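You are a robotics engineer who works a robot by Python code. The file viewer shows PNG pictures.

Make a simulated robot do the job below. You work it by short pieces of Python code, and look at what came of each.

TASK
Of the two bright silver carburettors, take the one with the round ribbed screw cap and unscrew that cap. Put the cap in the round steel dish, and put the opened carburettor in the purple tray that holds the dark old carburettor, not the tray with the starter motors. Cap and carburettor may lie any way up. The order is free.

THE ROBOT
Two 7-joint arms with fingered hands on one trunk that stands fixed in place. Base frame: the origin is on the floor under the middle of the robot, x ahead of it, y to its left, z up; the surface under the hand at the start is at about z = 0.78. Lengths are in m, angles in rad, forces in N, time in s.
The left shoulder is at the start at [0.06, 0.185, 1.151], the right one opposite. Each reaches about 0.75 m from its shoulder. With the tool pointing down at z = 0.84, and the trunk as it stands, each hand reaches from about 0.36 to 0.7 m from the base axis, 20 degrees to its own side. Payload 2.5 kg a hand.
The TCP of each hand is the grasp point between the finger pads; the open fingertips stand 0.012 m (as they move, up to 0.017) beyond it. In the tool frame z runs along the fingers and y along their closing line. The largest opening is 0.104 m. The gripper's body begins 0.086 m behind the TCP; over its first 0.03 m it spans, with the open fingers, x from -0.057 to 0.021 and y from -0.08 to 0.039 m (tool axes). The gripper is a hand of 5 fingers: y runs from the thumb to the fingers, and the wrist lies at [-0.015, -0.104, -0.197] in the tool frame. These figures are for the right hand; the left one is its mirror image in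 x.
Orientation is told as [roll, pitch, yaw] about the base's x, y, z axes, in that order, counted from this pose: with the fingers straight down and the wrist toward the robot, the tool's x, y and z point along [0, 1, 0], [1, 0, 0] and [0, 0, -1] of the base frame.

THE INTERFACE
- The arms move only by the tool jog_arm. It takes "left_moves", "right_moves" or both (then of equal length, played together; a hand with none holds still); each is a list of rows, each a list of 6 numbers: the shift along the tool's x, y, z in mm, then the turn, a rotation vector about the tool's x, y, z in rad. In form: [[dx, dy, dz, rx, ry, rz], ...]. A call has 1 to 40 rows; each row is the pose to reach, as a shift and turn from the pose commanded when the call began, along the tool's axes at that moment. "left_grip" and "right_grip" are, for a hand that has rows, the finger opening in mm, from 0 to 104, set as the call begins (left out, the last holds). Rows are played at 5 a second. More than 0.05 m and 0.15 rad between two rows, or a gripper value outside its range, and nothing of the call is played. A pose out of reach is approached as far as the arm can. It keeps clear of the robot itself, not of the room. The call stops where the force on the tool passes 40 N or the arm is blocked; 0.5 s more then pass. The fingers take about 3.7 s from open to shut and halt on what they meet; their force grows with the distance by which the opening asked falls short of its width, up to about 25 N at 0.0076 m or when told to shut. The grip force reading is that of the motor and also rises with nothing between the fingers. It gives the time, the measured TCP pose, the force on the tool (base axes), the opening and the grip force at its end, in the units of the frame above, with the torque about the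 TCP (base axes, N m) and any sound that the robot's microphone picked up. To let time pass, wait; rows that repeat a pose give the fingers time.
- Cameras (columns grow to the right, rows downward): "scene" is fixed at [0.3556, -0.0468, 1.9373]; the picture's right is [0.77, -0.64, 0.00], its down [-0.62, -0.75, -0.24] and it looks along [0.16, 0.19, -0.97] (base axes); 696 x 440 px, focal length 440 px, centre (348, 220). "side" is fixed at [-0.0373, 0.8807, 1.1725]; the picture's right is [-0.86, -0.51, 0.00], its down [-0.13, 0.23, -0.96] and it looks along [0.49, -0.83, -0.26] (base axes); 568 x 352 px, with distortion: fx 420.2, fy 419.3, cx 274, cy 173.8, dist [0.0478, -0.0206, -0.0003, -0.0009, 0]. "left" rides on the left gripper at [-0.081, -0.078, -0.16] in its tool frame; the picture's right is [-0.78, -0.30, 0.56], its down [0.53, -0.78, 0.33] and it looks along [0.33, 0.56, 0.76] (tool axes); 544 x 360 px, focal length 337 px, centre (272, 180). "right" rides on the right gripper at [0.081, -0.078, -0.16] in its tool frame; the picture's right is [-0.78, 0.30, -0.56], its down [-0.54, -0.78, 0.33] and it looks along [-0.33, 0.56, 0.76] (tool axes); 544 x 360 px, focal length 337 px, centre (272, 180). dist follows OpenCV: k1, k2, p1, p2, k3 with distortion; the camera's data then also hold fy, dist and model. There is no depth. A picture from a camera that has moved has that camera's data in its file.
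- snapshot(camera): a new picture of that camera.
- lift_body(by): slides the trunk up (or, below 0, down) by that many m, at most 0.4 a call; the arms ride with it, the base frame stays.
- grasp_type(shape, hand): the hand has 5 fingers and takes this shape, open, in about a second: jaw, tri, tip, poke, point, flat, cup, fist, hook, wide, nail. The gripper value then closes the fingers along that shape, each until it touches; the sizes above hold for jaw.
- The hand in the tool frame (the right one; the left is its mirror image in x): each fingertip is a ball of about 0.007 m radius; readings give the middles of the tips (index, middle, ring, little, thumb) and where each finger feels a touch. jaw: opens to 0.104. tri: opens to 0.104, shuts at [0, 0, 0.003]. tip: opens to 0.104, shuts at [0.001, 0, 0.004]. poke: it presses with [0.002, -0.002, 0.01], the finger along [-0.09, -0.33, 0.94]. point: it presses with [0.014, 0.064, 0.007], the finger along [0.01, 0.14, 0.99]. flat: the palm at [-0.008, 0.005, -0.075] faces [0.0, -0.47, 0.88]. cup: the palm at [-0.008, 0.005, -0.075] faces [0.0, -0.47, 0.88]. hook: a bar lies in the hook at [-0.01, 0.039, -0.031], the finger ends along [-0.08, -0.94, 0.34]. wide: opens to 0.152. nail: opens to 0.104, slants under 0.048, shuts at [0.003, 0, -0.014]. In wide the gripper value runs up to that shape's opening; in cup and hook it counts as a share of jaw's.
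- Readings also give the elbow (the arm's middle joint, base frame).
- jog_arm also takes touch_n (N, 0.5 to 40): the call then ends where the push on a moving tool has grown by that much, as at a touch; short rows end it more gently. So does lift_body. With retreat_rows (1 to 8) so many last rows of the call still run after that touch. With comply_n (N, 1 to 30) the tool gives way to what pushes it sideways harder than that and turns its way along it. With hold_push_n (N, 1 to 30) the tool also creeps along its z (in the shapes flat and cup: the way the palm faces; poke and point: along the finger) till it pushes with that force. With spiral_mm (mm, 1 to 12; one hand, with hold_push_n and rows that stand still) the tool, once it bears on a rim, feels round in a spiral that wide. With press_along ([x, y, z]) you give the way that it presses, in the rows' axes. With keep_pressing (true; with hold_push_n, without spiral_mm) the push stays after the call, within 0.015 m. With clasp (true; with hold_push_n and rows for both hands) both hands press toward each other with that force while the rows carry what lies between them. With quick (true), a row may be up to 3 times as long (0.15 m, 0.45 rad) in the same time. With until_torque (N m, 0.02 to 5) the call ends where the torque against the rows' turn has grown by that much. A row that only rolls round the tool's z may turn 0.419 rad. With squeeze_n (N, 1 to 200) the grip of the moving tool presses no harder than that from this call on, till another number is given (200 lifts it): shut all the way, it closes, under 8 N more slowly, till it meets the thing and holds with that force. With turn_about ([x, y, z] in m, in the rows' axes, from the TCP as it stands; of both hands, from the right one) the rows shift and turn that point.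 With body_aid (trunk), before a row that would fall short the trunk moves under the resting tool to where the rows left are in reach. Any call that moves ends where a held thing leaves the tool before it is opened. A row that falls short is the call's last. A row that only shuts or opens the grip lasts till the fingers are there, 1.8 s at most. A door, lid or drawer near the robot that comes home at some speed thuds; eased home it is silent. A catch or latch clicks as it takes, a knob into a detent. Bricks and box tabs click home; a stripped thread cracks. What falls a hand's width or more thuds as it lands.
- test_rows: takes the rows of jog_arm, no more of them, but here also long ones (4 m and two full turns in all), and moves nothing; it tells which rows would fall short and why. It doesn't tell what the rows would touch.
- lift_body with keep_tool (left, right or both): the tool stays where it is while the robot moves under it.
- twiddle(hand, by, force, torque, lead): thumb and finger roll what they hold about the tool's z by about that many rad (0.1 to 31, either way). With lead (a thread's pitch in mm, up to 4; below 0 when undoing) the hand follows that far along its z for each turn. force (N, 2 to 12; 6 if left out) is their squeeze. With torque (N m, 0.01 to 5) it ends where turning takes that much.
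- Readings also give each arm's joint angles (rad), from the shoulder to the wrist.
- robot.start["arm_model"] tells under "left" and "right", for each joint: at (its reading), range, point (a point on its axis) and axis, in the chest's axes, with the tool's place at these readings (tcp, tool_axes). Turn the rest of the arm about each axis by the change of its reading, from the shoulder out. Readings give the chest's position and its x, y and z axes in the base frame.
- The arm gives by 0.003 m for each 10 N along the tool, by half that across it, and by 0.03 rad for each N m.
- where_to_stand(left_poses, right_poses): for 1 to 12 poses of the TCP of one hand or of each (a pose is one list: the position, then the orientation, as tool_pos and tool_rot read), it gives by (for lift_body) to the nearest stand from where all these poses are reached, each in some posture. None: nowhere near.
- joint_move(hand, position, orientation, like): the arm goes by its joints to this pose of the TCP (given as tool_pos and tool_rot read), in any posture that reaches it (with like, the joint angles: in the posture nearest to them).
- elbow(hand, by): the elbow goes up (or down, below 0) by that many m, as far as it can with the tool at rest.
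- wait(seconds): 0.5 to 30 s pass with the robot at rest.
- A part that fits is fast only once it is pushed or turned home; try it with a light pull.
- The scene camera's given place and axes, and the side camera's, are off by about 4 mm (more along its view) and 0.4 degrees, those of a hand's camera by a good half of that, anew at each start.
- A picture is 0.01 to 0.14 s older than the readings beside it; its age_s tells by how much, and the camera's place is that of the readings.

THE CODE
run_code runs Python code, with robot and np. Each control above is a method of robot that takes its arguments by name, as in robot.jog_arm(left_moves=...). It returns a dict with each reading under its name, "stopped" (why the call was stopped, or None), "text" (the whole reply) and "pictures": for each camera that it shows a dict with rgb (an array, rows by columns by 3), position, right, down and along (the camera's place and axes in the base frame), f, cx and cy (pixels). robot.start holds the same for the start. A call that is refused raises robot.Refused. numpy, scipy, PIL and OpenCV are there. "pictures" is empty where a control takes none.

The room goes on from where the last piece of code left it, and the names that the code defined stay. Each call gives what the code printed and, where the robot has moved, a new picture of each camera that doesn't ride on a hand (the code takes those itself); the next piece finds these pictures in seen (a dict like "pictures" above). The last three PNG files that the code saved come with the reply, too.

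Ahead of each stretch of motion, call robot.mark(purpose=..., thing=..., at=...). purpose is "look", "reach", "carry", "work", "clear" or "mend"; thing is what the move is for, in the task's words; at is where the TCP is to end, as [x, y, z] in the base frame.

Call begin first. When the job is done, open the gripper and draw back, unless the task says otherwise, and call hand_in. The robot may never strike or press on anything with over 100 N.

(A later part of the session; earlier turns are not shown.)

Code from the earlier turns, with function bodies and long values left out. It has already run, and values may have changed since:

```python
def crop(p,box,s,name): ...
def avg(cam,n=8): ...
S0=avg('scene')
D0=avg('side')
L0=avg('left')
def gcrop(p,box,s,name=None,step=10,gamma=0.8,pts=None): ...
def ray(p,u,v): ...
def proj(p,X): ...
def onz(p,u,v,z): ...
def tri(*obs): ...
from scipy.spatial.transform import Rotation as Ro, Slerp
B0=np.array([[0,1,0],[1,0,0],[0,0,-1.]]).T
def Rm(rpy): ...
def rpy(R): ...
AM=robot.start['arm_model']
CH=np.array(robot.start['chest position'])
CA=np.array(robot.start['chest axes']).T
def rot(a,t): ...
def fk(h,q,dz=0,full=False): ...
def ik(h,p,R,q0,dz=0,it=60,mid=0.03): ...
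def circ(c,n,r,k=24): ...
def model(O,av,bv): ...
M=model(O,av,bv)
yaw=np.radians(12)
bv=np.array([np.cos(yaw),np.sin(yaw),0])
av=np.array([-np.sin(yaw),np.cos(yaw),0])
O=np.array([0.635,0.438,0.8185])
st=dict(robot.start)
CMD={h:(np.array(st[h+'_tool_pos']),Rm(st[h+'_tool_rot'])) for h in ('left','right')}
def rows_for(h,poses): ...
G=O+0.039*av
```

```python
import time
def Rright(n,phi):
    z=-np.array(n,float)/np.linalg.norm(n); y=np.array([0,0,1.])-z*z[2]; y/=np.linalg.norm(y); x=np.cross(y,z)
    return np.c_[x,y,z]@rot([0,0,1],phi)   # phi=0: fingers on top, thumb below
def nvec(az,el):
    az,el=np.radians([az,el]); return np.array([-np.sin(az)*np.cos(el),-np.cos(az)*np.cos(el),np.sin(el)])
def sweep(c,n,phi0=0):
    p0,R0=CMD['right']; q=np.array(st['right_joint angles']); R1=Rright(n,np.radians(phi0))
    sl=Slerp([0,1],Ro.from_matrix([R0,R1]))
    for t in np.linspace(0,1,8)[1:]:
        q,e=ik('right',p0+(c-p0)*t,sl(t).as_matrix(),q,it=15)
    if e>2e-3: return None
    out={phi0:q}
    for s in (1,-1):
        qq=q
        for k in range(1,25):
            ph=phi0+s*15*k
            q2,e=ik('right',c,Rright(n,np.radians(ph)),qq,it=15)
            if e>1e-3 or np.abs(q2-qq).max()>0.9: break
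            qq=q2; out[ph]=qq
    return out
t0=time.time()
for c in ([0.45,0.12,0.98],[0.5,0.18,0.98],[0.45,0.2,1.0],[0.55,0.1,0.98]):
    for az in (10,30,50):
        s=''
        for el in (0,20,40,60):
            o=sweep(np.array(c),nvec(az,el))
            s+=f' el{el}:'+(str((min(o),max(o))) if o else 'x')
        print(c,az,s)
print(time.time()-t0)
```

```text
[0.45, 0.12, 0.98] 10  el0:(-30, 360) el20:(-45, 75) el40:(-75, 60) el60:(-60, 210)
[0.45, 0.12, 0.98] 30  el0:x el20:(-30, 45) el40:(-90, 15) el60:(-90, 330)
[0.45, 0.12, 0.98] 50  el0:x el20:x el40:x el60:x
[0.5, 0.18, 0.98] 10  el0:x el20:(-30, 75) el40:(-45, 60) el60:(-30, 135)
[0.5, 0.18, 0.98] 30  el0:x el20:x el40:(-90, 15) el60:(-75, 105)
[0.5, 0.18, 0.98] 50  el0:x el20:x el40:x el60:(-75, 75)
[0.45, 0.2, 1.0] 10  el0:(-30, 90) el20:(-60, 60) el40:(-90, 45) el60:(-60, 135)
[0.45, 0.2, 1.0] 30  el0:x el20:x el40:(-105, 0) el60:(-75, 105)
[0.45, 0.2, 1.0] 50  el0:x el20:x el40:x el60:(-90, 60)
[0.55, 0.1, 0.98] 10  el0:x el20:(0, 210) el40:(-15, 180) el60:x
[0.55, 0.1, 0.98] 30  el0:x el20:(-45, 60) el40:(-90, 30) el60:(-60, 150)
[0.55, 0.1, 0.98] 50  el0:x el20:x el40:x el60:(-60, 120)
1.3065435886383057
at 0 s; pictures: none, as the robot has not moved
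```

```python
for c in ([0.45,0.12,0.98],[0.45,0.05,1.0],[0.52,0.05,1.0],[0.55,0.12,1.0],[0.52,-0.02,1.0]):
    for az in (10,30,45):
        s=''
        for el in (0,15,30,45):
            best=None
            for ph0 in (0,60,100):
                o=sweep(np.array(c),nvec(az,el),ph0)
                if o and (best is None or len(o)>len(best)): best=o
            s+=f' el{el}:'+(str((min(best),max(best))) if best else 'x')
        print(c,az,s)
print(Rright(nvec(30,0),np.radians(90)).round(2))
o=sweep(np.array([0.5,0.08,1.0]),nvec(30,20),90)
for k in sorted(o): 
    f=fk('right',o[k],full=True); print(k,o[k].round(2),f[2][3].round(2),f[2][5].round(2))
```

```text
[0.45, 0.12, 0.98] 10  el0:(-35, 460) el15:(-45, 90) el30:(100, 460) el45:(-75, 360)
[0.45, 0.12, 0.98] 30  el0:x el15:x el30:(100, 460) el45:(70, 460)
[0.45, 0.12, 0.98] 45  el0:(100, 460) el15:(85, 400) el30:(60, 375) el45:(60, 360)
[0.45, 0.05, 1.0] 10  el0:(-35, 460) el15:(-45, 420) el30:(-60, 420) el45:(-65, 460)
[0.45, 0.05, 1.0] 30  el0:x el15:(-30, 60) el30:(100, 460) el45:(85, 460)
[0.45, 0.05, 1.0] 45  el0:x el15:(85, 460) el30:(70, 460) el45:(55, 445)
[0.52, 0.05, 1.0] 10  el0:(-5, 250) el15:(-35, 250) el30:(-45, 240) el45:(-50, 220)
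[0.52, 0.05, 1.0] 30  el0:(-30, 90) el15:(-45, 60) el30:(100, 460) el45:(70, 460)
[0.52, 0.05, 1.0] 45  el0:x el15:x el30:(85, 460) el45:(70, 460)
[0.55, 0.12, 1.0] 10  el0:(15, 210) el15:(0, 210) el30:(-15, 195) el45:(-20, 175)
[0.55, 0.12, 1.0] 30  el0:x el15:(-45, 60) el30:(100, 460) el45:(-75, 30)
[0.55, 0.12, 1.0] 45  el0:x el15:(100, 400) el30:(70, 460) el45:(55, 370)
[0.52, -0.02, 1.0] 10  el0:(0, 240) el15:(-35, 250) el30:(-50, 250) el45:(-50, 235)
[0.52, -0.02, 1.0] 30  el0:(-30, 420) el15:(-45, 75) el30:(100, 460) el45:(-60, 360)
[0.52, -0.02, 1.0] 45  el0:x el15:(-30, 45) el30:(100, 460) el45:(70, 460)
[[-0.    0.87  0.5 ]
 [ 0.   -0.5   0.87]
 [ 1.    0.    0.  ]]
Traceback (most recent call last):
  File "code8", line 14, in <module>
    for k in sorted(o):
             ~~~~~~^^^
TypeError: 'NoneType' object is not iterable
at 0 s; pictures: none, as the robot has not moved
```

```python
for c,az,el,p0 in (([0.48,0.05,1.0],5,15,100),([0.52,0.08,1.0],45,30,100),([0.46,0.08,1.0],0,10,100)):
    o=sweep(np.array(c),nvec(az,el),p0); print(c,az,el)
    if not o: continue
    for k in sorted(o)[::2]: 
        f=fk('right',o[k],full=True); print(k,o[k].round(2),'elb',f[2][3].round(2),'wr',f[2][5].round(2),'cam',(f[0]+f[1]@[0.081,-0.078,-0.16]).round(2))
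```

```text
[0.48, 0.05, 1.0] 5 15
-50 [ 1.37  0.21 -1.95  0.57 -2.75 -1.68 -2.8 ] elb [ 0.32 -0.22  1.09] wr [ 0.55 -0.16  1.  ] cam [ 0.47 -0.13  0.93]
-20 [ 1.24  0.4  -1.73  0.91 -2.72 -1.36 -2.47] elb [ 0.3  -0.27  1.06] wr [ 0.51 -0.17  0.96] cam [ 0.42 -0.13  0.94]
10 [ 1.06  0.57 -1.5   1.27 -2.68 -0.92 -2.19] elb [ 0.27 -0.32  1.04] wr [ 0.46 -0.17  0.95] cam [ 0.37 -0.11  0.98]
40 [ 0.83  0.67 -1.22  1.61 -2.65 -0.41 -1.92] elb [ 0.23 -0.34  1.01] wr [ 0.41 -0.16  0.96] cam [ 0.35 -0.1   1.03]
70 [ 0.69  0.68 -1.01  1.86 -2.76  0.13 -1.45] elb [ 0.21 -0.34  0.99] wr [ 0.37 -0.14  1.  ] cam [ 0.37 -0.08  1.09]
100 [ 1.1   0.77 -1.38  2.   -2.78  0.49 -0.69] elb [ 0.25 -0.36  1.06] wr [ 0.36 -0.13  1.05] cam [ 0.41 -0.07  1.13]
130 [ 1.29  0.72 -1.4   1.96 -2.18  0.75 -0.64] elb [ 0.27 -0.35  1.09] wr [ 0.38 -0.12  1.1 ] cam [ 0.46 -0.07  1.15]
160 [ 1.39  0.63 -1.37  1.77 -1.65  0.97 -0.59] elb [ 0.29 -0.33  1.11] wr [ 0.42 -0.11  1.14] cam [ 0.52 -0.08  1.14]
190 [ 1.42  0.52 -1.33  1.48 -1.26  1.22 -0.5 ] elb [ 0.3  -0.3   1.12] wr [ 0.47 -0.11  1.15] cam [ 0.56 -0.1   1.1 ]
220 [ 1.41  0.39 -1.31  1.13 -0.96  1.45 -0.36] elb [ 0.31 -0.27  1.11] wr [ 0.52 -0.12  1.14] cam [ 0.58 -0.11  1.05]
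250 [ 1.37  0.26 -1.31  0.76 -0.7   1.66 -0.15] elb [ 0.32 -0.24  1.1 ] wr [ 0.56 -0.14  1.1 ] cam [ 0.57 -0.13  0.99]
280 [ 1.31  0.16 -1.29  0.48 -0.47  1.8   0.14] elb [ 0.32 -0.21  1.09] wr [ 0.57 -0.15  1.05] cam [ 0.53 -0.13  0.95]
310 [ 1.18  0.22 -1.23  0.57 -0.26  1.67  0.54] elb [ 0.31 -0.23  1.05] wr [ 0.55 -0.16  1.  ] cam [ 0.47 -0.13  0.93]
340 [ 1.01  0.38 -1.19  0.91 -0.08  1.32  0.9 ] elb [ 0.28 -0.27  1.02] wr [ 0.51 -0.17  0.96] cam [ 0.41 -0.13  0.94]
370 [ 0.87  0.53 -1.17  1.27  0.1   0.88  1.17] elb [ 0.25 -0.31  1.  ] wr [ 0.46 -0.17  0.95] cam [ 0.37 -0.11  0.98]
400 [ 0.77  0.65 -1.13  1.61  0.31  0.39  1.36] elb [ 0.22 -0.34  0.99] wr [ 0.41 -0.16  0.96] cam [ 0.35 -0.1   1.03]
430 [ 0.66  0.67 -0.97  1.86  0.53 -0.15  1.51] elb [ 0.21 -0.34  0.98] wr [ 0.37 -0.14  1.  ] cam [ 0.37 -0.08  1.09]
460 [ 0.64  0.58 -0.8   2.    0.66 -0.71  1.79] elb [ 0.21 -0.32  0.97] wr [ 0.36 -0.13  1.05] cam [ 0.41 -0.07  1.13]
[0.52, 0.08, 1.0] 45 30
85 [ 1.8   0.12 -2.07  1.89 -2.72  1.42  0.1 ] elb [ 0.33 -0.2   1.2 ] wr [0.32 0.02 1.08] cam [0.39 0.07 1.14]
115 [ 1.73  0.15 -1.82  1.79 -2.38  1.43  0.2 ] elb [ 0.33 -0.21  1.19] wr [0.34 0.04 1.13] cam [0.43 0.05 1.17]
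145 [ 1.68  0.18 -1.64  1.65 -2.06  1.39  0.33] elb [ 0.33 -0.21  1.18] wr [0.38 0.04 1.17] cam [0.48 0.01 1.18]
175 [ 1.61  0.22 -1.48  1.5  -1.79  1.34  0.46] elb [ 0.33 -0.23  1.16] wr [0.42 0.01 1.19] cam [ 0.5  -0.04  1.15]
205 [ 1.51  0.28 -1.34  1.39 -1.55  1.27  0.61] elb [ 0.33 -0.24  1.14] wr [ 0.46 -0.03  1.19] cam [ 0.51 -0.08  1.11]
235 [ 1.37  0.34 -1.21  1.35 -1.36  1.15  0.79] elb [ 0.32 -0.26  1.11] wr [ 0.48 -0.07  1.16] cam [ 0.49 -0.1   1.06]
265 [ 1.2   0.42 -1.09  1.39 -1.21  0.96  1.  ] elb [ 0.3  -0.28  1.07] wr [ 0.48 -0.1   1.12] cam [ 0.46 -0.1   1.02]
295 [ 1.01  0.48 -1.01  1.5  -1.12  0.67  1.25] elb [ 0.28 -0.3   1.03] wr [ 0.46 -0.12  1.07] cam [ 0.41 -0.08  0.99]
325 [ 0.87  0.53 -1.02  1.64 -1.08  0.28  1.57] elb [ 0.25 -0.31  1.  ] wr [ 0.42 -0.12  1.03] cam [ 0.37 -0.04  0.98]
355 [ 0.95  0.58 -1.31  1.78 -0.89 -0.31  1.84] elb [ 0.26 -0.32  1.02] wr [ 0.38 -0.09  1.01] cam [0.34 0.   1.01]
385 [ 0.87  0.48 -1.29  1.89 -0.6  -0.75  1.87] elb [ 0.25 -0.29  1.  ] wr [ 0.34 -0.05  1.01] cam [0.33 0.04 1.05]
415 [ 0.77  0.3  -1.16  1.93 -0.43 -1.14  1.95] elb [ 0.25 -0.25  0.97] wr [ 0.32 -0.01  1.04] cam [0.35 0.07 1.1 ]
445 [ 0.7   0.06 -0.97  1.89 -0.34 -1.48  2.07] elb [ 0.24 -0.18  0.95] wr [0.32 0.02 1.08] cam [0.39 0.07 1.14]
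[0.46, 0.08, 1.0] 0 10
-50 [ 1.31  0.07 -1.94  0.42 -2.72 -1.8  -2.82] elb [ 0.32 -0.19  1.07] wr [ 0.55 -0.12  0.98] cam [ 0.47 -0.1   0.92]
-20 [ 1.2   0.28 -1.72  0.81 -2.7  -1.46 -2.49] elb [ 0.31 -0.24  1.05] wr [ 0.51 -0.13  0.94] cam [ 0.41 -0.1   0.93]
10 [ 1.03  0.46 -1.51  1.2  -2.67 -1.03 -2.2 ] elb [ 0.28 -0.29  1.02] wr [ 0.46 -0.13  0.93] cam [ 0.37 -0.09  0.97]
40 [ 0.82  0.58 -1.26  1.54 -2.64 -0.52 -1.92] elb [ 0.24 -0.32  0.99] wr [ 0.4  -0.13  0.95] cam [ 0.35 -0.08  1.02]
70 [ 0.67  0.61 -1.04  1.82 -2.72  0.03 -1.5 ] elb [ 0.21 -0.33  0.98] wr [ 0.37 -0.12  0.99] cam [ 0.36 -0.07  1.08]
100 [ 0.98  0.7  -1.3   1.97 -2.78  0.41 -0.75] elb [ 0.25 -0.35  1.03] wr [ 0.35 -0.11  1.04] cam [ 0.4  -0.06  1.12]
130 [ 1.19  0.67 -1.35  1.96 -2.18  0.67 -0.7 ] elb [ 0.27 -0.34  1.07] wr [ 0.37 -0.1   1.09] cam [ 0.45 -0.06  1.14]
160 [ 1.32  0.59 -1.33  1.78 -1.64  0.91 -0.65] elb [ 0.29 -0.32  1.1 ] wr [ 0.41 -0.1   1.13] cam [ 0.51 -0.06  1.13]
190 [ 1.35  0.48 -1.29  1.49 -1.24  1.18 -0.57] elb [ 0.3  -0.29  1.1 ] wr [ 0.46 -0.1   1.14] cam [ 0.55 -0.07  1.09]
220 [ 1.36  0.34 -1.28  1.13 -0.94  1.44 -0.43] elb [ 0.32 -0.26  1.1 ] wr [ 0.52 -0.1   1.12] cam [ 0.57 -0.08  1.04]
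250 [ 1.34  0.19 -1.29  0.74 -0.68  1.68 -0.23] elb [ 0.32 -0.22  1.09] wr [ 0.55 -0.11  1.08] cam [ 0.56 -0.09  0.98]
280 [ 1.29  0.04 -1.32  0.37 -0.41  1.87  0.05] elb [ 0.32 -0.18  1.08] wr [ 0.56 -0.11  1.03] cam [ 0.52 -0.09  0.94]
310 [ 1.18  0.08 -1.27  0.42 -0.2   1.78  0.47] elb [ 0.31 -0.19  1.05] wr [ 0.55 -0.12  0.98] cam [ 0.47 -0.1   0.92]
340 [ 1.01  0.26 -1.22  0.81 -0.03  1.42  0.84] elb [ 0.29 -0.24  1.01] wr [ 0.51 -0.13  0.94] cam [ 0.41 -0.1   0.93]
370 [ 0.87  0.43 -1.21  1.2   0.15  0.98  1.12] elb [ 0.26 -0.28  0.99] wr [ 0.46 -0.13  0.93] cam [ 0.37 -0.09  0.97]
400 [ 0.77  0.56 -1.18  1.54  0.36  0.5   1.32] elb [ 0.23 -0.31  0.98] wr [ 0.4  -0.13  0.95] cam [ 0.35 -0.08  1.02]
430 [ 0.67  0.61 -1.03  1.82  0.6  -0.03  1.46] elb [ 0.21 -0.33  0.97] wr [ 0.37 -0.12  0.99] cam [ 0.36 -0.07  1.08]
460 [ 0.6   0.52 -0.82  1.97  0.72 -0.61  1.72] elb [ 0.21 -0.31  0.96] wr [ 0.35 -0.11  1.04] cam [ 0.4  -0.06  1.12]
at 0 s; pictures: none, as the robot has not moved
```

```python
def path(h,p1,R1,via=None,step=0.035,rstep=0.12,n=None,start=None):
    p0,R0=start or CMD[h]; C=[p0]+[np.array(v,float) for v in (via or [])]+[np.array(p1,float)]
    def bez(t):
        Q=list(C)
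        while len(Q)>1: Q=[a*(1-t)+b*t for a,b in zip(Q,Q[1:])]
        return Q[0]
    ts=np.linspace(0,1,200); Pp=np.array([bez(t) for t in ts]); s=np.r_[0,np.cumsum(np.linalg.norm(np.diff(Pp,axis=0),axis=1))]
    rv=Ro.from_matrix(R0.T@R1).as_rotvec()
    n=n or max(2,int(np.ceil(1.26*max(s[-1]/step,np.linalg.norm(rv)/rstep))))
    out=[]
    for k in range(1,n+1):
        t=k/n; u=0.5*t+0.5*(3*t*t-2*t**3)
        out.append((bez(np.interp(u*s[-1],s,ts)) if s[-1]>1e-9 else p0,R0@Ro.from_rotvec(rv*u).as_matrix()))
    return out
def show(r,hs=('left','right')):
    print('t',r.get('t'),'stopped',r['stopped'],[ (k,r[k]) for k in r if 'sound' in k or 'heard' in k])
    for h in hs:
        print(h,{k[len(h)+1:]:(np.round(v,4).tolist() if isinstance(v,(list,np.ndarray)) and not (len(v) and isinstance(v[0],str)) else v) for k,v in r.items() if k.startswith(h)})
def go(left=None,right=None,**kw):
    global st
    a={}
    if left: a['left_moves']=rows_for('left',left)
    if right: a['right_moves']=rows_for('right',right)
    r=robot.jog_arm(**a,**kw); st=r
    for h,ps in (('left',left),('right',right)):
        if ps:
            m=(np.array(r[h+'_tool_pos']),Rm(r[h+'_tool_rot']))
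            CMD[h]=m if (r['stopped'] or any(k in kw for k in('comply_n','hold_push_n'))) else ps[-1]
            print(h,'err mm',(1000*(m[0]-ps[-1][0])).round(1),'rad',Ro.from_matrix(ps[-1][1].T@m[1]).as_rotvec().round(3))
    return r
Rg=Rm([0,-np.radians(17),yaw])
pre=G-0.075*Rg[:,2]
ps=path('left',pre,Rg,via=[pre-0.12*Rg[:,2]])
print(len(ps),robot.test_rows(left_moves=rows_for('left',ps))['text'])
robot.mark(purpose='reach',thing='silver carburettor with the ribbed screw cap',at=[float(x) for x in G])
r=robot.grasp_type(shape='tri',hand='left'); print(r['left_fingertips'])
r=go(left=ps,left_grip=82); print(r['text'])
L1=avg('left');S1=avg('scene');D1=avg('side')
M=model(O,av,bv)
gcrop(L1,(0,0,544,360),2,'c.png',50,pts=M); gcrop(D1,(0,120,220,310),5,'b.png',20);
```

```text
16 every row is in reach
left fingertips at the last pose, as now bent (base frame): [[0.66, 0.476, 0.906], [0.658, 0.493, 0.905], [0.654, 0.51, 0.909], [0.643, 0.523, 0.927], [0.549, 0.459, 0.872]]
[[-0.0091, 0.0588, 0.0026], [0.0086, 0.0588, 0.0039], [0.0252, -0.0081, -0.0504], [0.0371, -0.0082, -0.0566], [0.0008, -0.0595, 0.0023]]
left err mm [-1.5 -1.1  0.9] rad [0.004 0.005 0.001]
t: 5.4
left_tool_pos: [0.6039, 0.4705, 0.8911]
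left_tool_rot: [0.005, -0.293, 0.208]
left_ft_force: [0.2, -0.1, 0.5]
left_ft_torque: [-0.03, -0.01, 0.02]
left_width: 0.0799
left_finger_force: 0.0
left_shape: tri
left_fingertips: [[-0.0087, 0.048, 0.0045], [0.0089, 0.0483, 0.0045], [0.0251, -0.0068, -0.0545], [0.0358, -0.0078, -0.0623], [0.0004, -0.0495, 0.003]]
left_joint angles: [0.972, 1.04, -0.948, 1.038, 1.082, -0.571, 0.232]
left_elbow: [0.1903, 0.4113, 1.0774]
right_tool_pos: [0.3774, 0.057, 1.0555]
right_tool_rot: [-0.002, 0.002, 0.0]
right_ft_force: [0.0, 0.3, 1.3]
right_ft_torque: [0.0, 0.02, 0.03]
right_width: 0.1037
right_finger_force: 0.0
right_shape: jaw
right_fingertips: [[0.0058, 0.0583, 0.003], [-0.0117, 0.0591, 0.0039], [-0.0284, 0.0588, 0.0005], [-0.0431, 0.0565, -0.0188], [-0.0001, -0.059, 0.0012]]
right_joint angles: [2.121, 0.176, -1.653, 1.972, -1.7, 1.517, -1.337]
right_elbow: [0.2915, -0.2131, 1.2901]
left joints allow a turn about the tool's z of: [0.0, -1.571]
trunk travel left (down, up): [-0.706, 0.144]
chest position: [0.0043, 0.0011, 1.1509]
chest axes: [[1.0, 0.0, -0.0038], [0.0, 1.0, -0.0022], [0.0038, 0.0022, 1.0]]
at 5 s; pictures: scene, side, c.png, b.png
```

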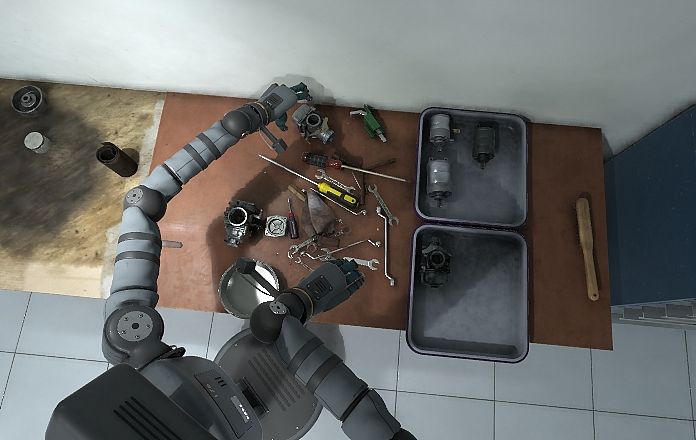

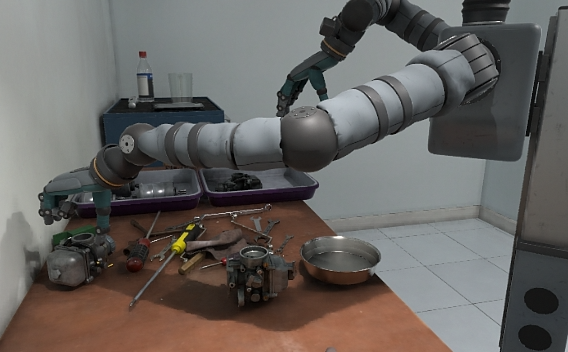

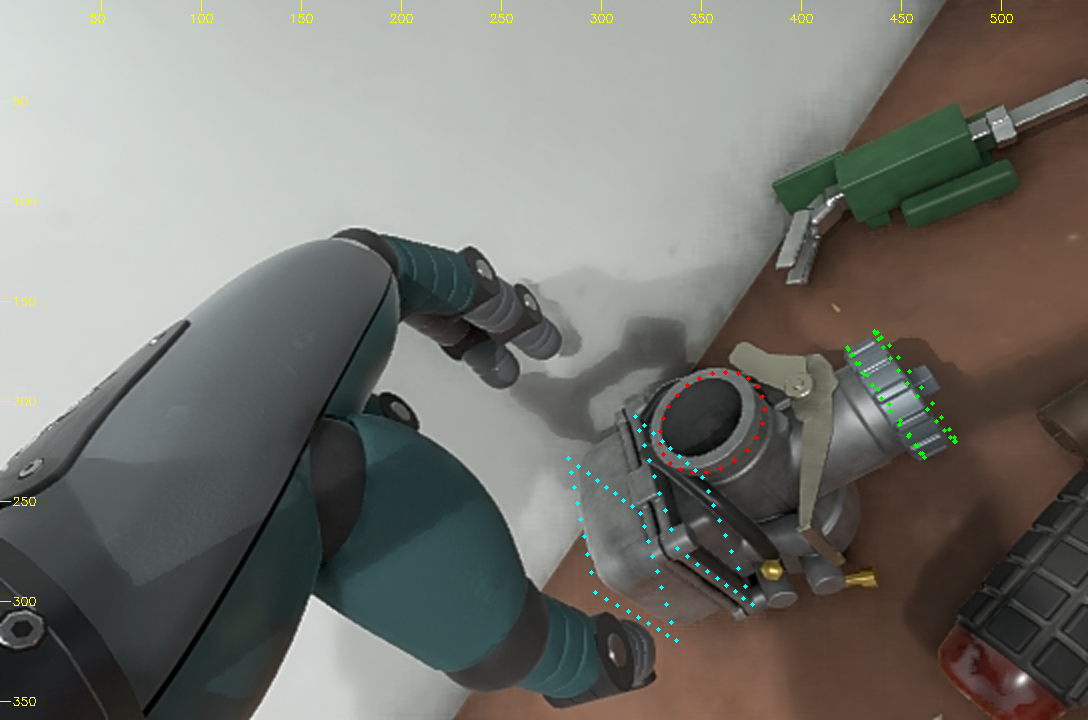

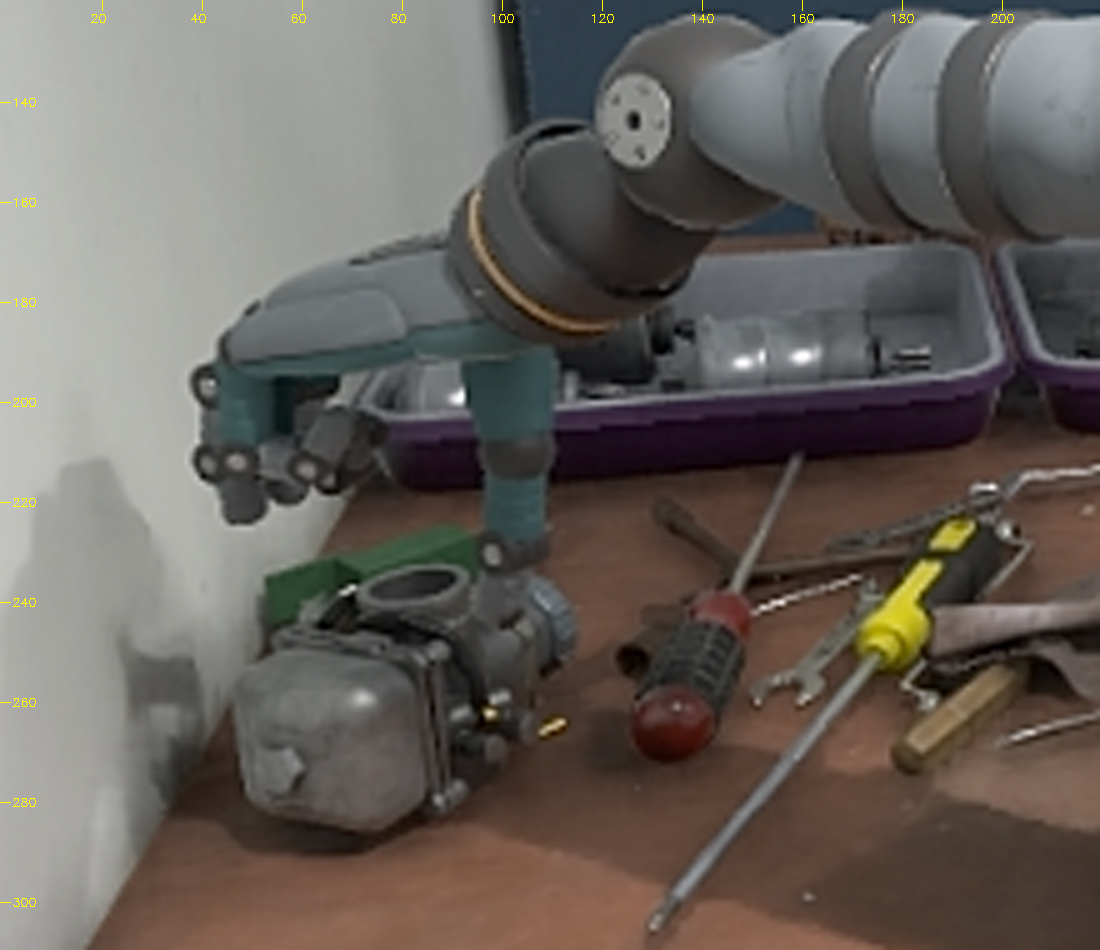

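```python
def tips(h,r=None):
    r=r or st; return [np.array(r[h+'_tool_pos'])+Rm(r[h+'_tool_rot'])@np.array(t) for t in r[h+'_fingertips']]
gcrop(L1,(230,140,490,360),4.5,'a.png',20,gamma=0.7,pts=tips('left'))
gcrop(S1,(250,70,350,160),9,'b.png',20,gamma=0.7,pts=tips('left'))
gcrop(D1,(30,180,130,300),8,'c.png',20,gamma=0.7,pts=tips('left'));
print('bore',tri((S0,312.8,119.5),(D0,82.3,236.7),(L0,247.3,122.3),(L1,349.5,207.5)))
print('screw',tri((S0,303.5,134),(D0,97.3,262),(L0,265,145.5),(L1,386,285)))
```

```text
bore (array([0.6351, 0.4383, 0.8565]), [0.0013, 0.0008, 0.0007, 0.0019])
screw (array([0.5989, 0.4394, 0.8149]), [0.0017, 0.0007, 0.0009, 0.0022])
at 5 s; pictures: a.png, b.png, c.png
```

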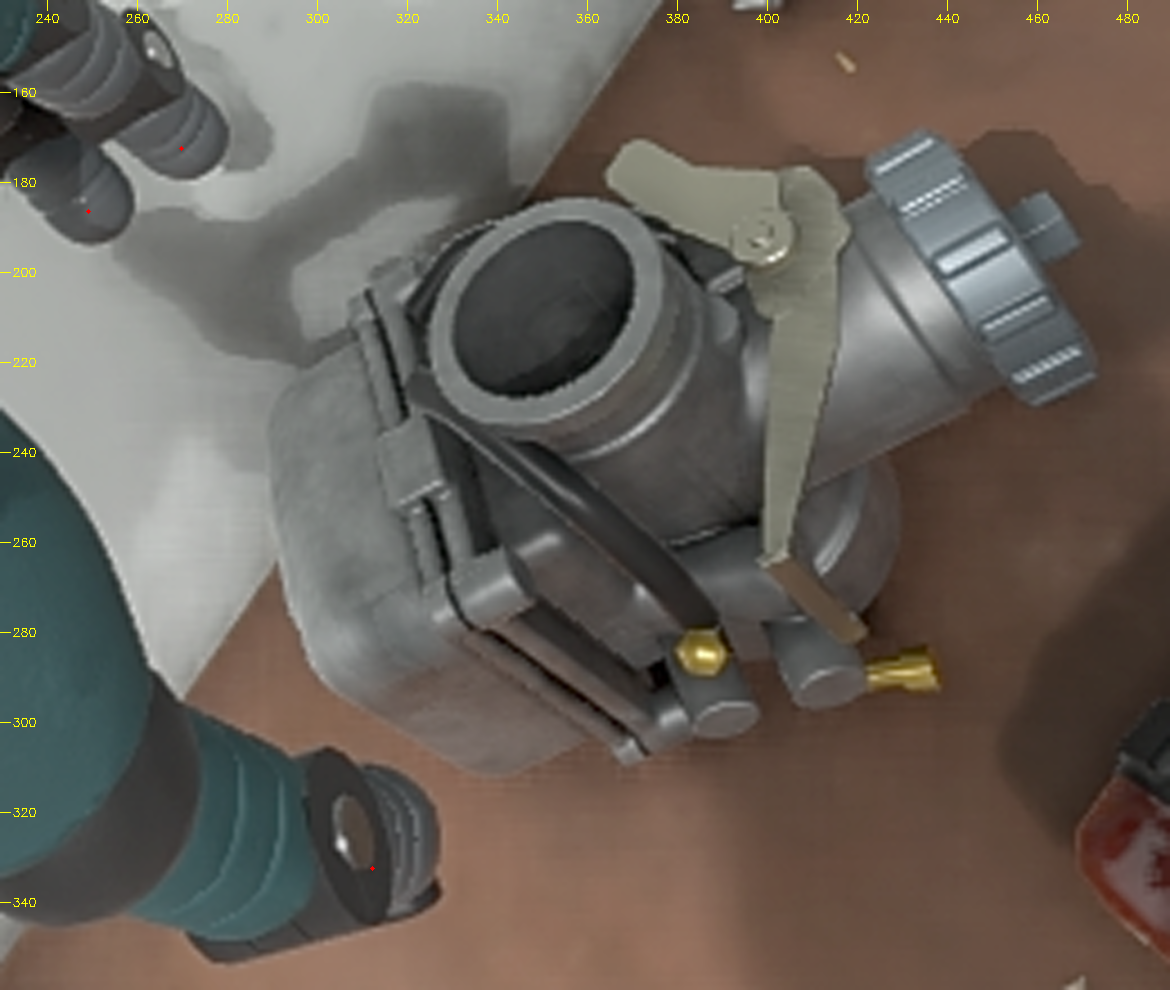

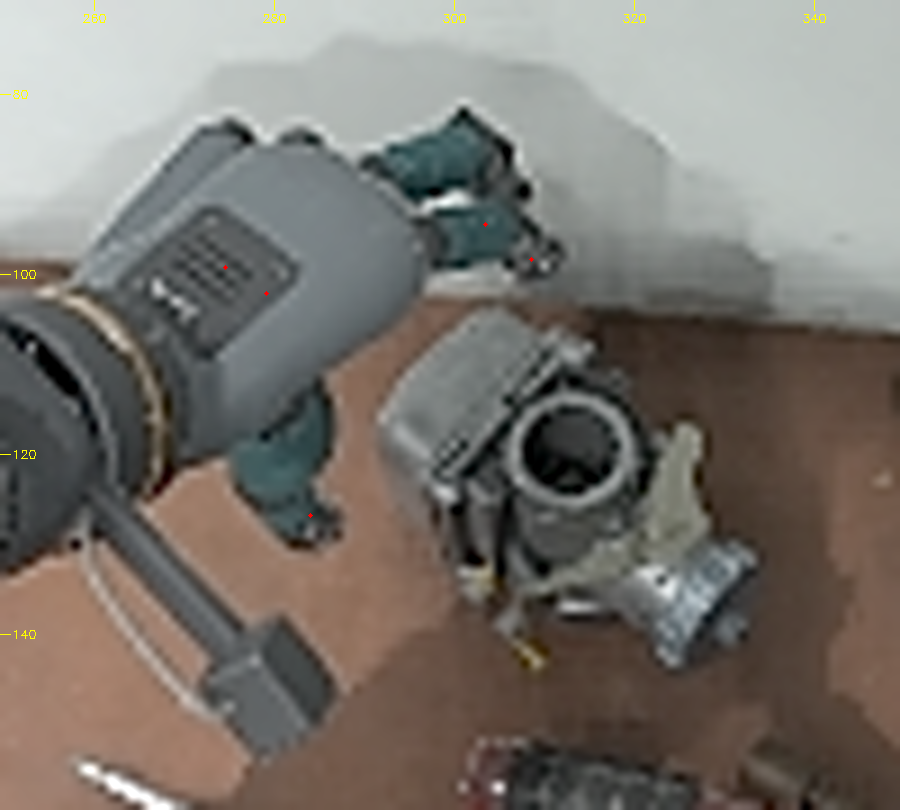

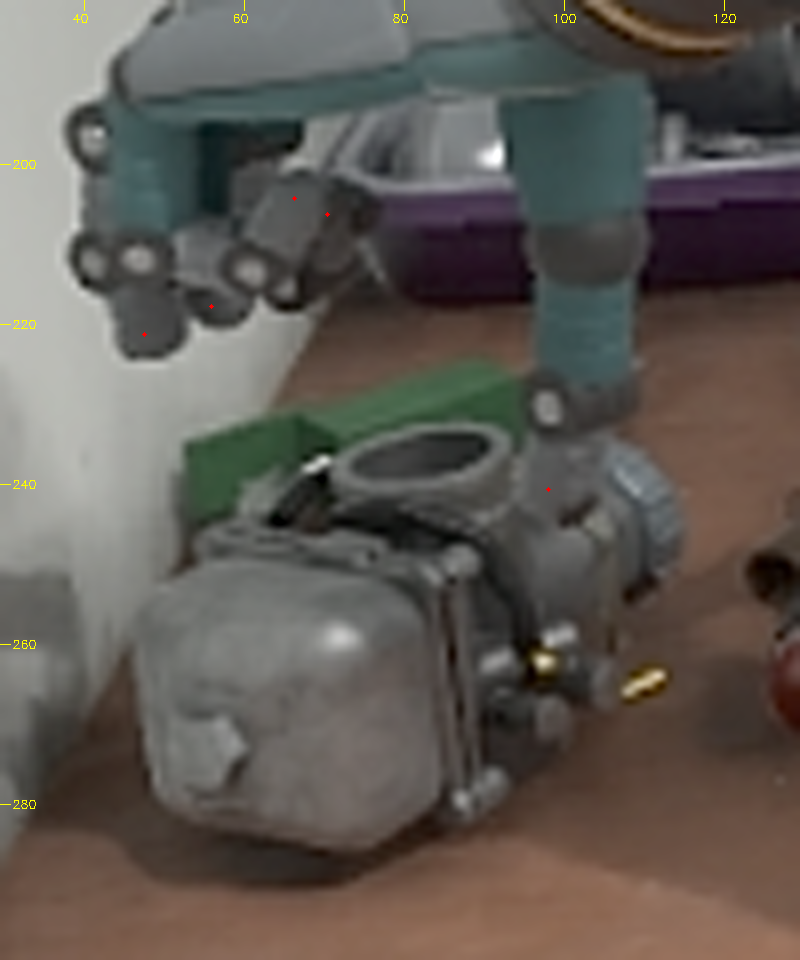

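```python
def ab(X): d=X-O; return np.round([d@av,d@bv,X[2]],4)
for n,uv,z in [('bore',(350.5,208.5),0.8562),('gask far',(311,208),0.844),('gask near',(329,268),0.844),('end far',(290,240),0.838),('end near',(297,280),0.838),('boss top',(337,272),0.845),('boss low',(376,302),0.795),('cap',(447.5,219),0.8185),('nip',(465,209),0.8185),('cap1',(428,171),0.8185),('cap2',(467,247),0.8185)]:
    print(n,ab(onz(L1,*uv,z)))
```

```text
bore [0.0015 0.0012 0.8562]
gask far [0.033  0.0329 0.844 ]
gask near [ 0.033  -0.0218  0.844 ]
end far [0.0603 0.0215 0.838 ]
end near [ 0.0615 -0.0137  0.838 ]
boss top [ 0.0282 -0.0278  0.845 ]
boss low [ 0.027  -0.0306  0.795 ]
cap [-0.0431 -0.0142  0.8185]
nip [-0.0548 -0.0138  0.8185]
cap1 [-0.051   0.0271  0.8185]
cap2 [-0.043  -0.0363  0.8185]
at 5 s; pictures: none, as the robot has not moved
```

```python
print(ab(onz(L1,447.3,198.5,0.8185)),ab(onz(L1,465.5,187.7,0.8185)))
G=O+0.040*av+0.001*bv; G[2]=0.820
Gc=G+np.array([0.0012,0.0009,-0.0006])
ps=path('left',Gc,Rg,step=0.02)
robot.mark(purpose='reach',thing='silver carburettor with the ribbed screw cap',at=[float(x) for x in G])
r=go(left=ps,touch_n=6); show(r,['left'])
L2=avg('left',4);D2=avg('side',4)
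gcrop(L2,(200,100,544,360),3,'a.png',20,gamma=0.7,pts=tips('left'))
gcrop(D2,(10,200,130,310),8,'c.png',20,gamma=0.7,pts=tips('left'));
```

```text
[-0.0502 -0.0009  0.8185] [-6.280e-02 -4.000e-04  8.185e-01]
left err mm [-0.6 -1.1  1.5] rad [0.004 0.005 0.001]
t 9.3 stopped None []
left {'tool_pos': [0.6283, 0.4771, 0.8209], 'tool_rot': [0.005, -0.293, 0.208], 'ft_force': [-0.1, 0.0, -0.1], 'ft_torque': [-0.03, 0.01, 0.03], 'width': 0.0799, 'finger_force': 0.1, 'shape': 'tri', 'fingertips': [[-0.0087, 0.048, 0.0045], [0.0089, 0.0483, 0.0045], [0.0251, -0.0068, -0.0545], [0.0358, -0.0078, -0.0623], [0.0004, -0.0495, 0.003]], 'joint angles': [0.988, 0.757, -0.876, 0.522, 1.381, -0.414, -0.304], 'elbow': [0.2415, 0.3572, 1.046], "joints allow a turn about the tool's z of": [0.0, 0.0]}
at 9 s; pictures: scene, side, a.png, c.png
```

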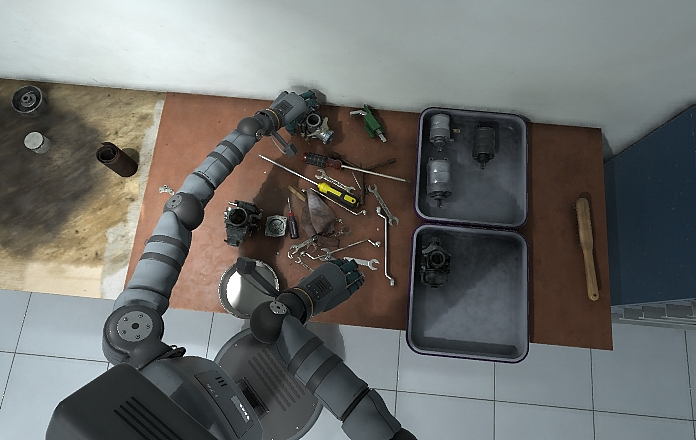

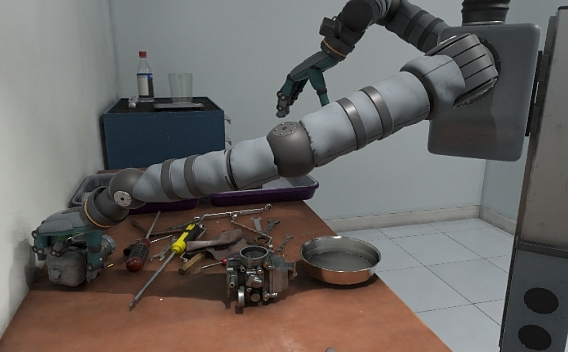

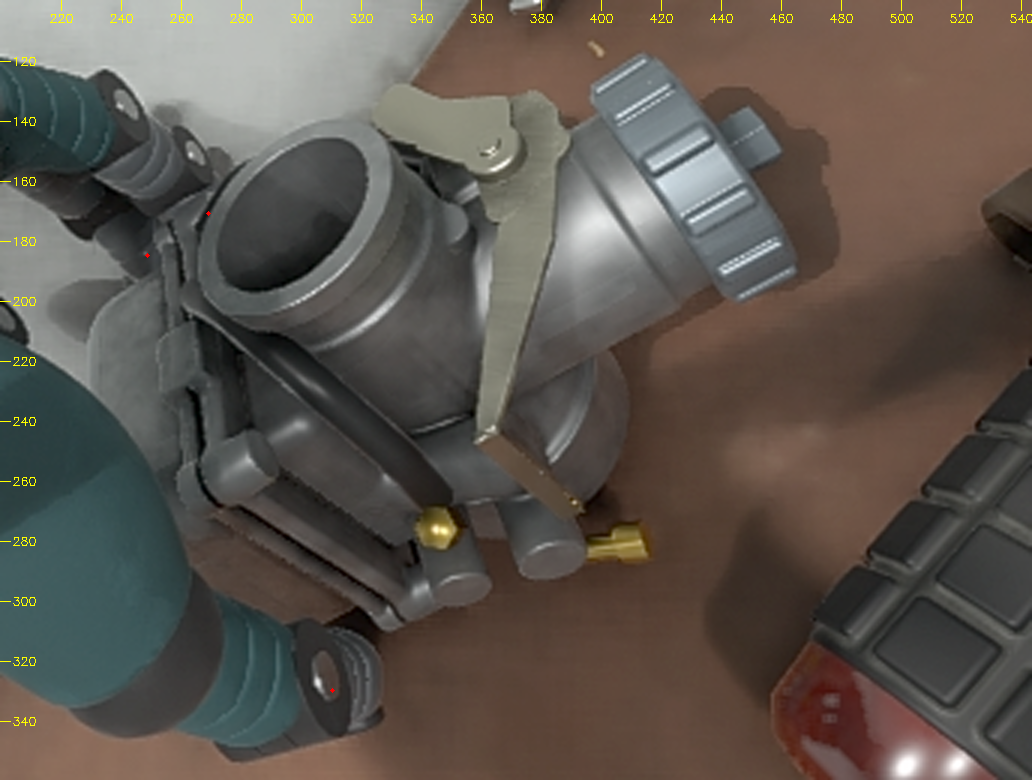

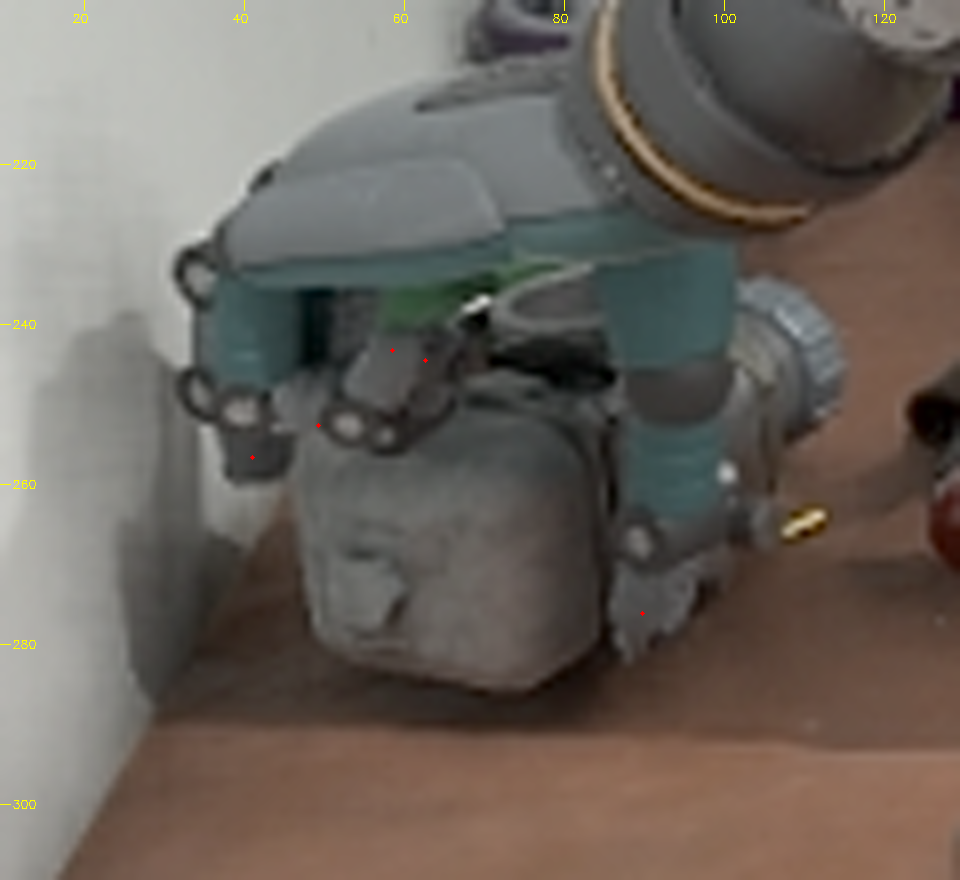

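```python
r=go(left=[CMD['left']],left_grip=0); show(r,['left'])
L3=avg('left',4);D3=avg('side',4)
gcrop(L3,(200,100,544,360),3,'a.png',20,gamma=0.7,pts=tips('left'))
gcrop(D3,(10,200,130,310),8,'c.png',20,gamma=0.7,pts=tips('left'));
```

```text
left err mm [-1.7 -0.8  1.1] rad [0.005 0.002 0.003]
t 11.0 stopped None []
Traceback (most recent call last):
  File "code14", line 2, in <module>
    r=go(left=[CMD['left']],left_grip=0); show(r,['left'])
                                          ~~~~^^^^^^^^^^^^
  File "code10", line 19, in show
    print(h,{k[len(h)+1:]:(np.round(v,4).tolist() if isinstance(v,(list,np.ndarray)) and not (len(v) and isinstance(v[0],str)) else v) for k,v in r.items() if k.startswith(h)})
                           ~~~~~~~~^^^^^
ValueError: setting an array element with a sequence. The requested array has an inhomogeneous shape after 1 dimensions. The detected shape was (5,) + inhomogeneous part.
at 11 s; pictures: scene, side
```

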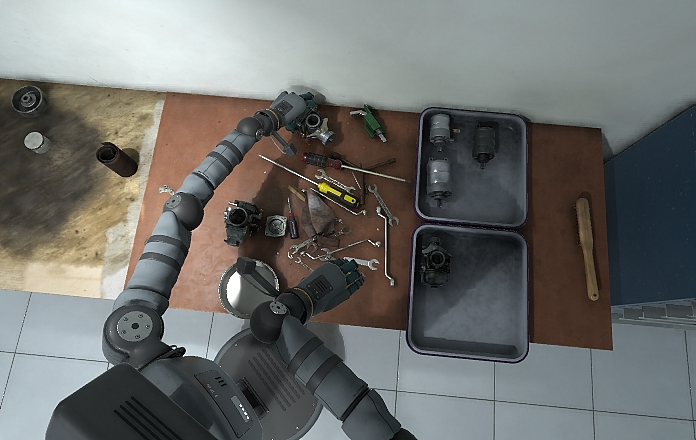

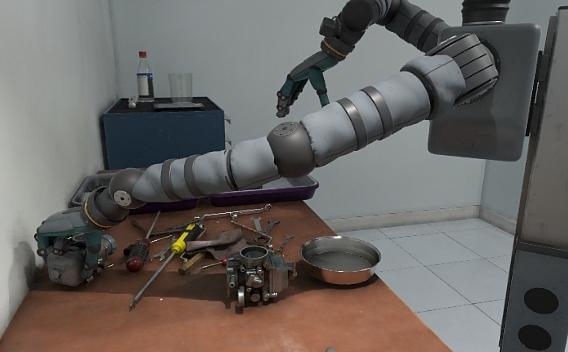

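```python
def show(r,hs=('left','right')):
    for l in r['text'].split('\n'):
        if l.startswith(('trunk','chest')): continue
        if l.startswith(('left','right')) and not l.startswith(tuple(hs)): continue
        print(l)
show(r,['left'])
L3=avg('left',4);D3=avg('side',4)
gcrop(L3,(200,100,544,360),3,'a.png',20,gamma=0.7,pts=tips('left'))
gcrop(D3,(10,200,130,310),8,'c.png',20,gamma=0.7,pts=tips('left'));
```

```text
t: 11.0
left_tool_pos: [0.6272, 0.4774, 0.8205]
left_tool_rot: [0.003, -0.292, 0.206]
left_ft_force: [0.2, 1.0, 0.0]
left_mean force: [0.27, 0.43, 0.47]
left_ft_torque: [-0.04, 0.06, 0.02]
left_width: 0.0551
left_finger_force: 24.5
left_shape: tri
left_fingertips: [[-0.0081, 0.0367, 0.0045], [0.0099, 0.0363, 0.0035], [0.0248, -0.0076, -0.0601], [0.037, -0.0072, -0.0659], [-0.0003, -0.0382, 0.0037]]
left_touch: [[-0.0082, 0.0328, 0.0015], [0.0086, 0.0322, 0.0028], -, -, [-0.0003, -0.0338, 0.0042]]
left_joint angles: [0.986, 0.761, -0.876, 0.527, 1.381, -0.419, -0.298]
left_elbow: [0.2415, 0.3572, 1.046]
left joints allow a turn about the tool's z of: [0.0, 0.0]
at 11 s; pictures: a.png, c.png
```

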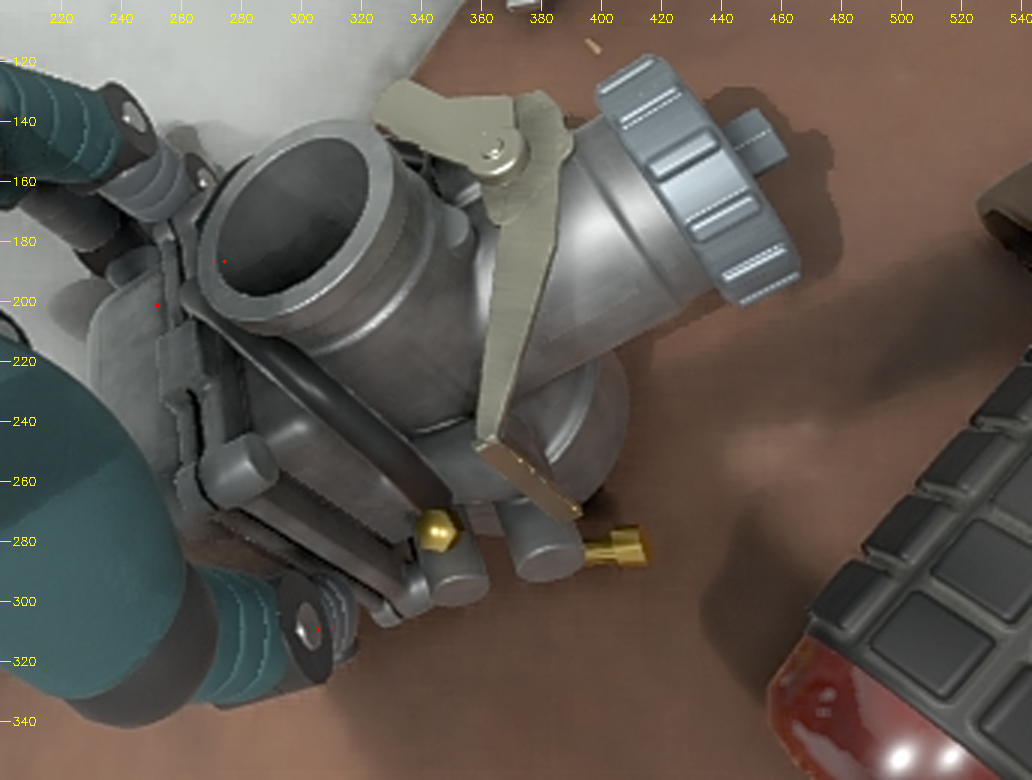

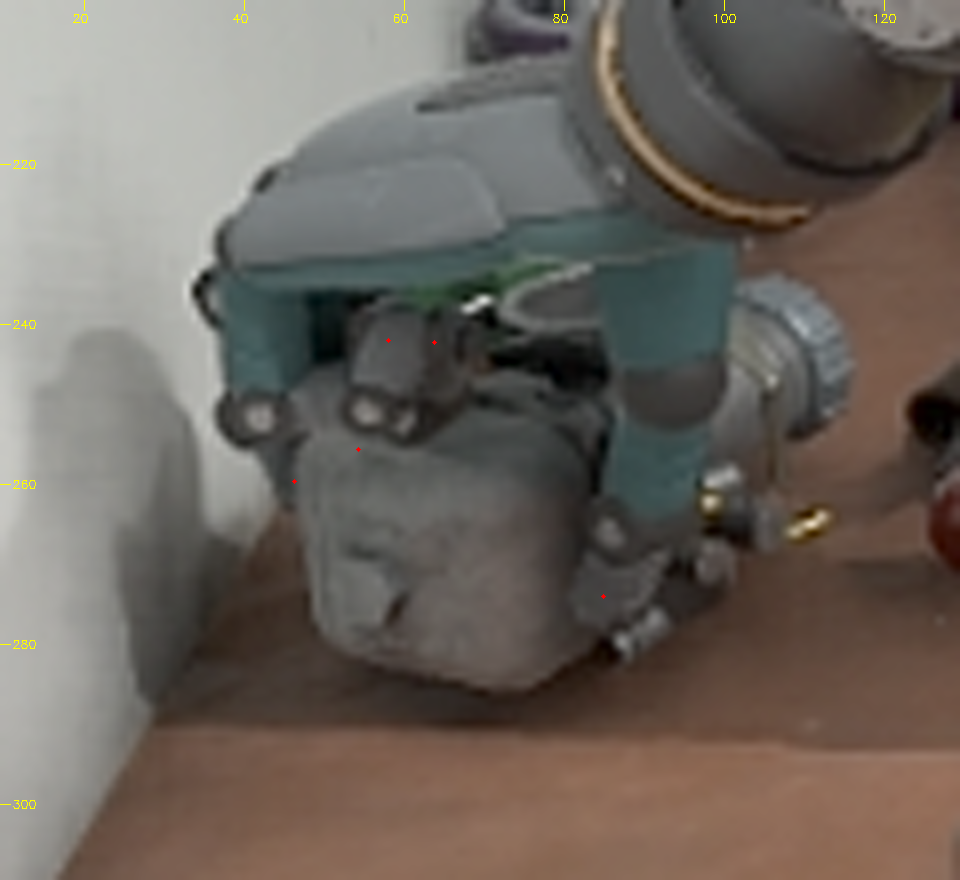

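```python
for c,az,el,ph0,ph1 in (([0.5,0.08,0.99],35,25,280,70),([0.5,0.08,0.99],45,30,290,70),([0.48,0.06,0.99],20,25,250,60),([0.47,0.06,0.99],5,20,230,20),([0.48,0.08,0.97],30,40,260,50)):
    c=np.array(c); n=nvec(az,el)
    poses=[(c+0.06*n,Rright(n,np.radians(100))),(c+0.06*n,Rright(n,np.radians((100+ph0)/2))),(c+0.06*n,Rright(n,np.radians(ph0)))]+[(c,Rright(n,np.radians(p))) for p in range(ph0,ph1-1,-15)]
    r=robot.test_rows(right_moves=rows_for('right',poses))
    print(c,az,el,ph0,len(poses),r['text'].split('right fingertips')[0])
```

```text
[0.5  0.08 0.99] 35 25 280 18 right hand would fall short: row 3, 4, 5, 6, 7, 18 (row 3: joint 5, 7 at its end (1 is at the shoulder); short by 0.002 m and 0.105 rad; another posture of the arm reaches the last pose; with body_aid the robot looks for a place from which the rows are in reach)

[0.5  0.08 0.99] 45 30 290 18 right hand would fall short: row 3, 6, 7, 8, 9 (row 3: joint 5 at its end (1 is at the shoulder); short by 0.002 m and 1.641 rad; another posture of the arm reaches the last pose; with body_aid the robot looks for a place from which the rows are in reach)

[0.48 0.06 0.99] 20 25 250 16 right hand would fall short: row 3, 4, 5, 15, 16 (row 3: joint 5, 7 at its end (1 is at the shoulder); short by 0.002 m and 0.733 rad; another posture of the arm reaches the last pose; with body_aid the robot looks for a place from which the rows are in reach)

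[0.47 0.06 0.99] 5 20 230 18 every row is in reach

[0.48 0.08 0.97] 30 40 260 18 right hand would fall short: row 3, 4, 5, 6, 17, 18 (row 3: joint 5, 7 at its end (1 is at the shoulder); short by 0.001 m and 0.052 rad; another posture of the arm reaches the last pose; with body_aid the robot looks for a place from which the rows are in reach)
at 11 s; pictures: scene, side
```

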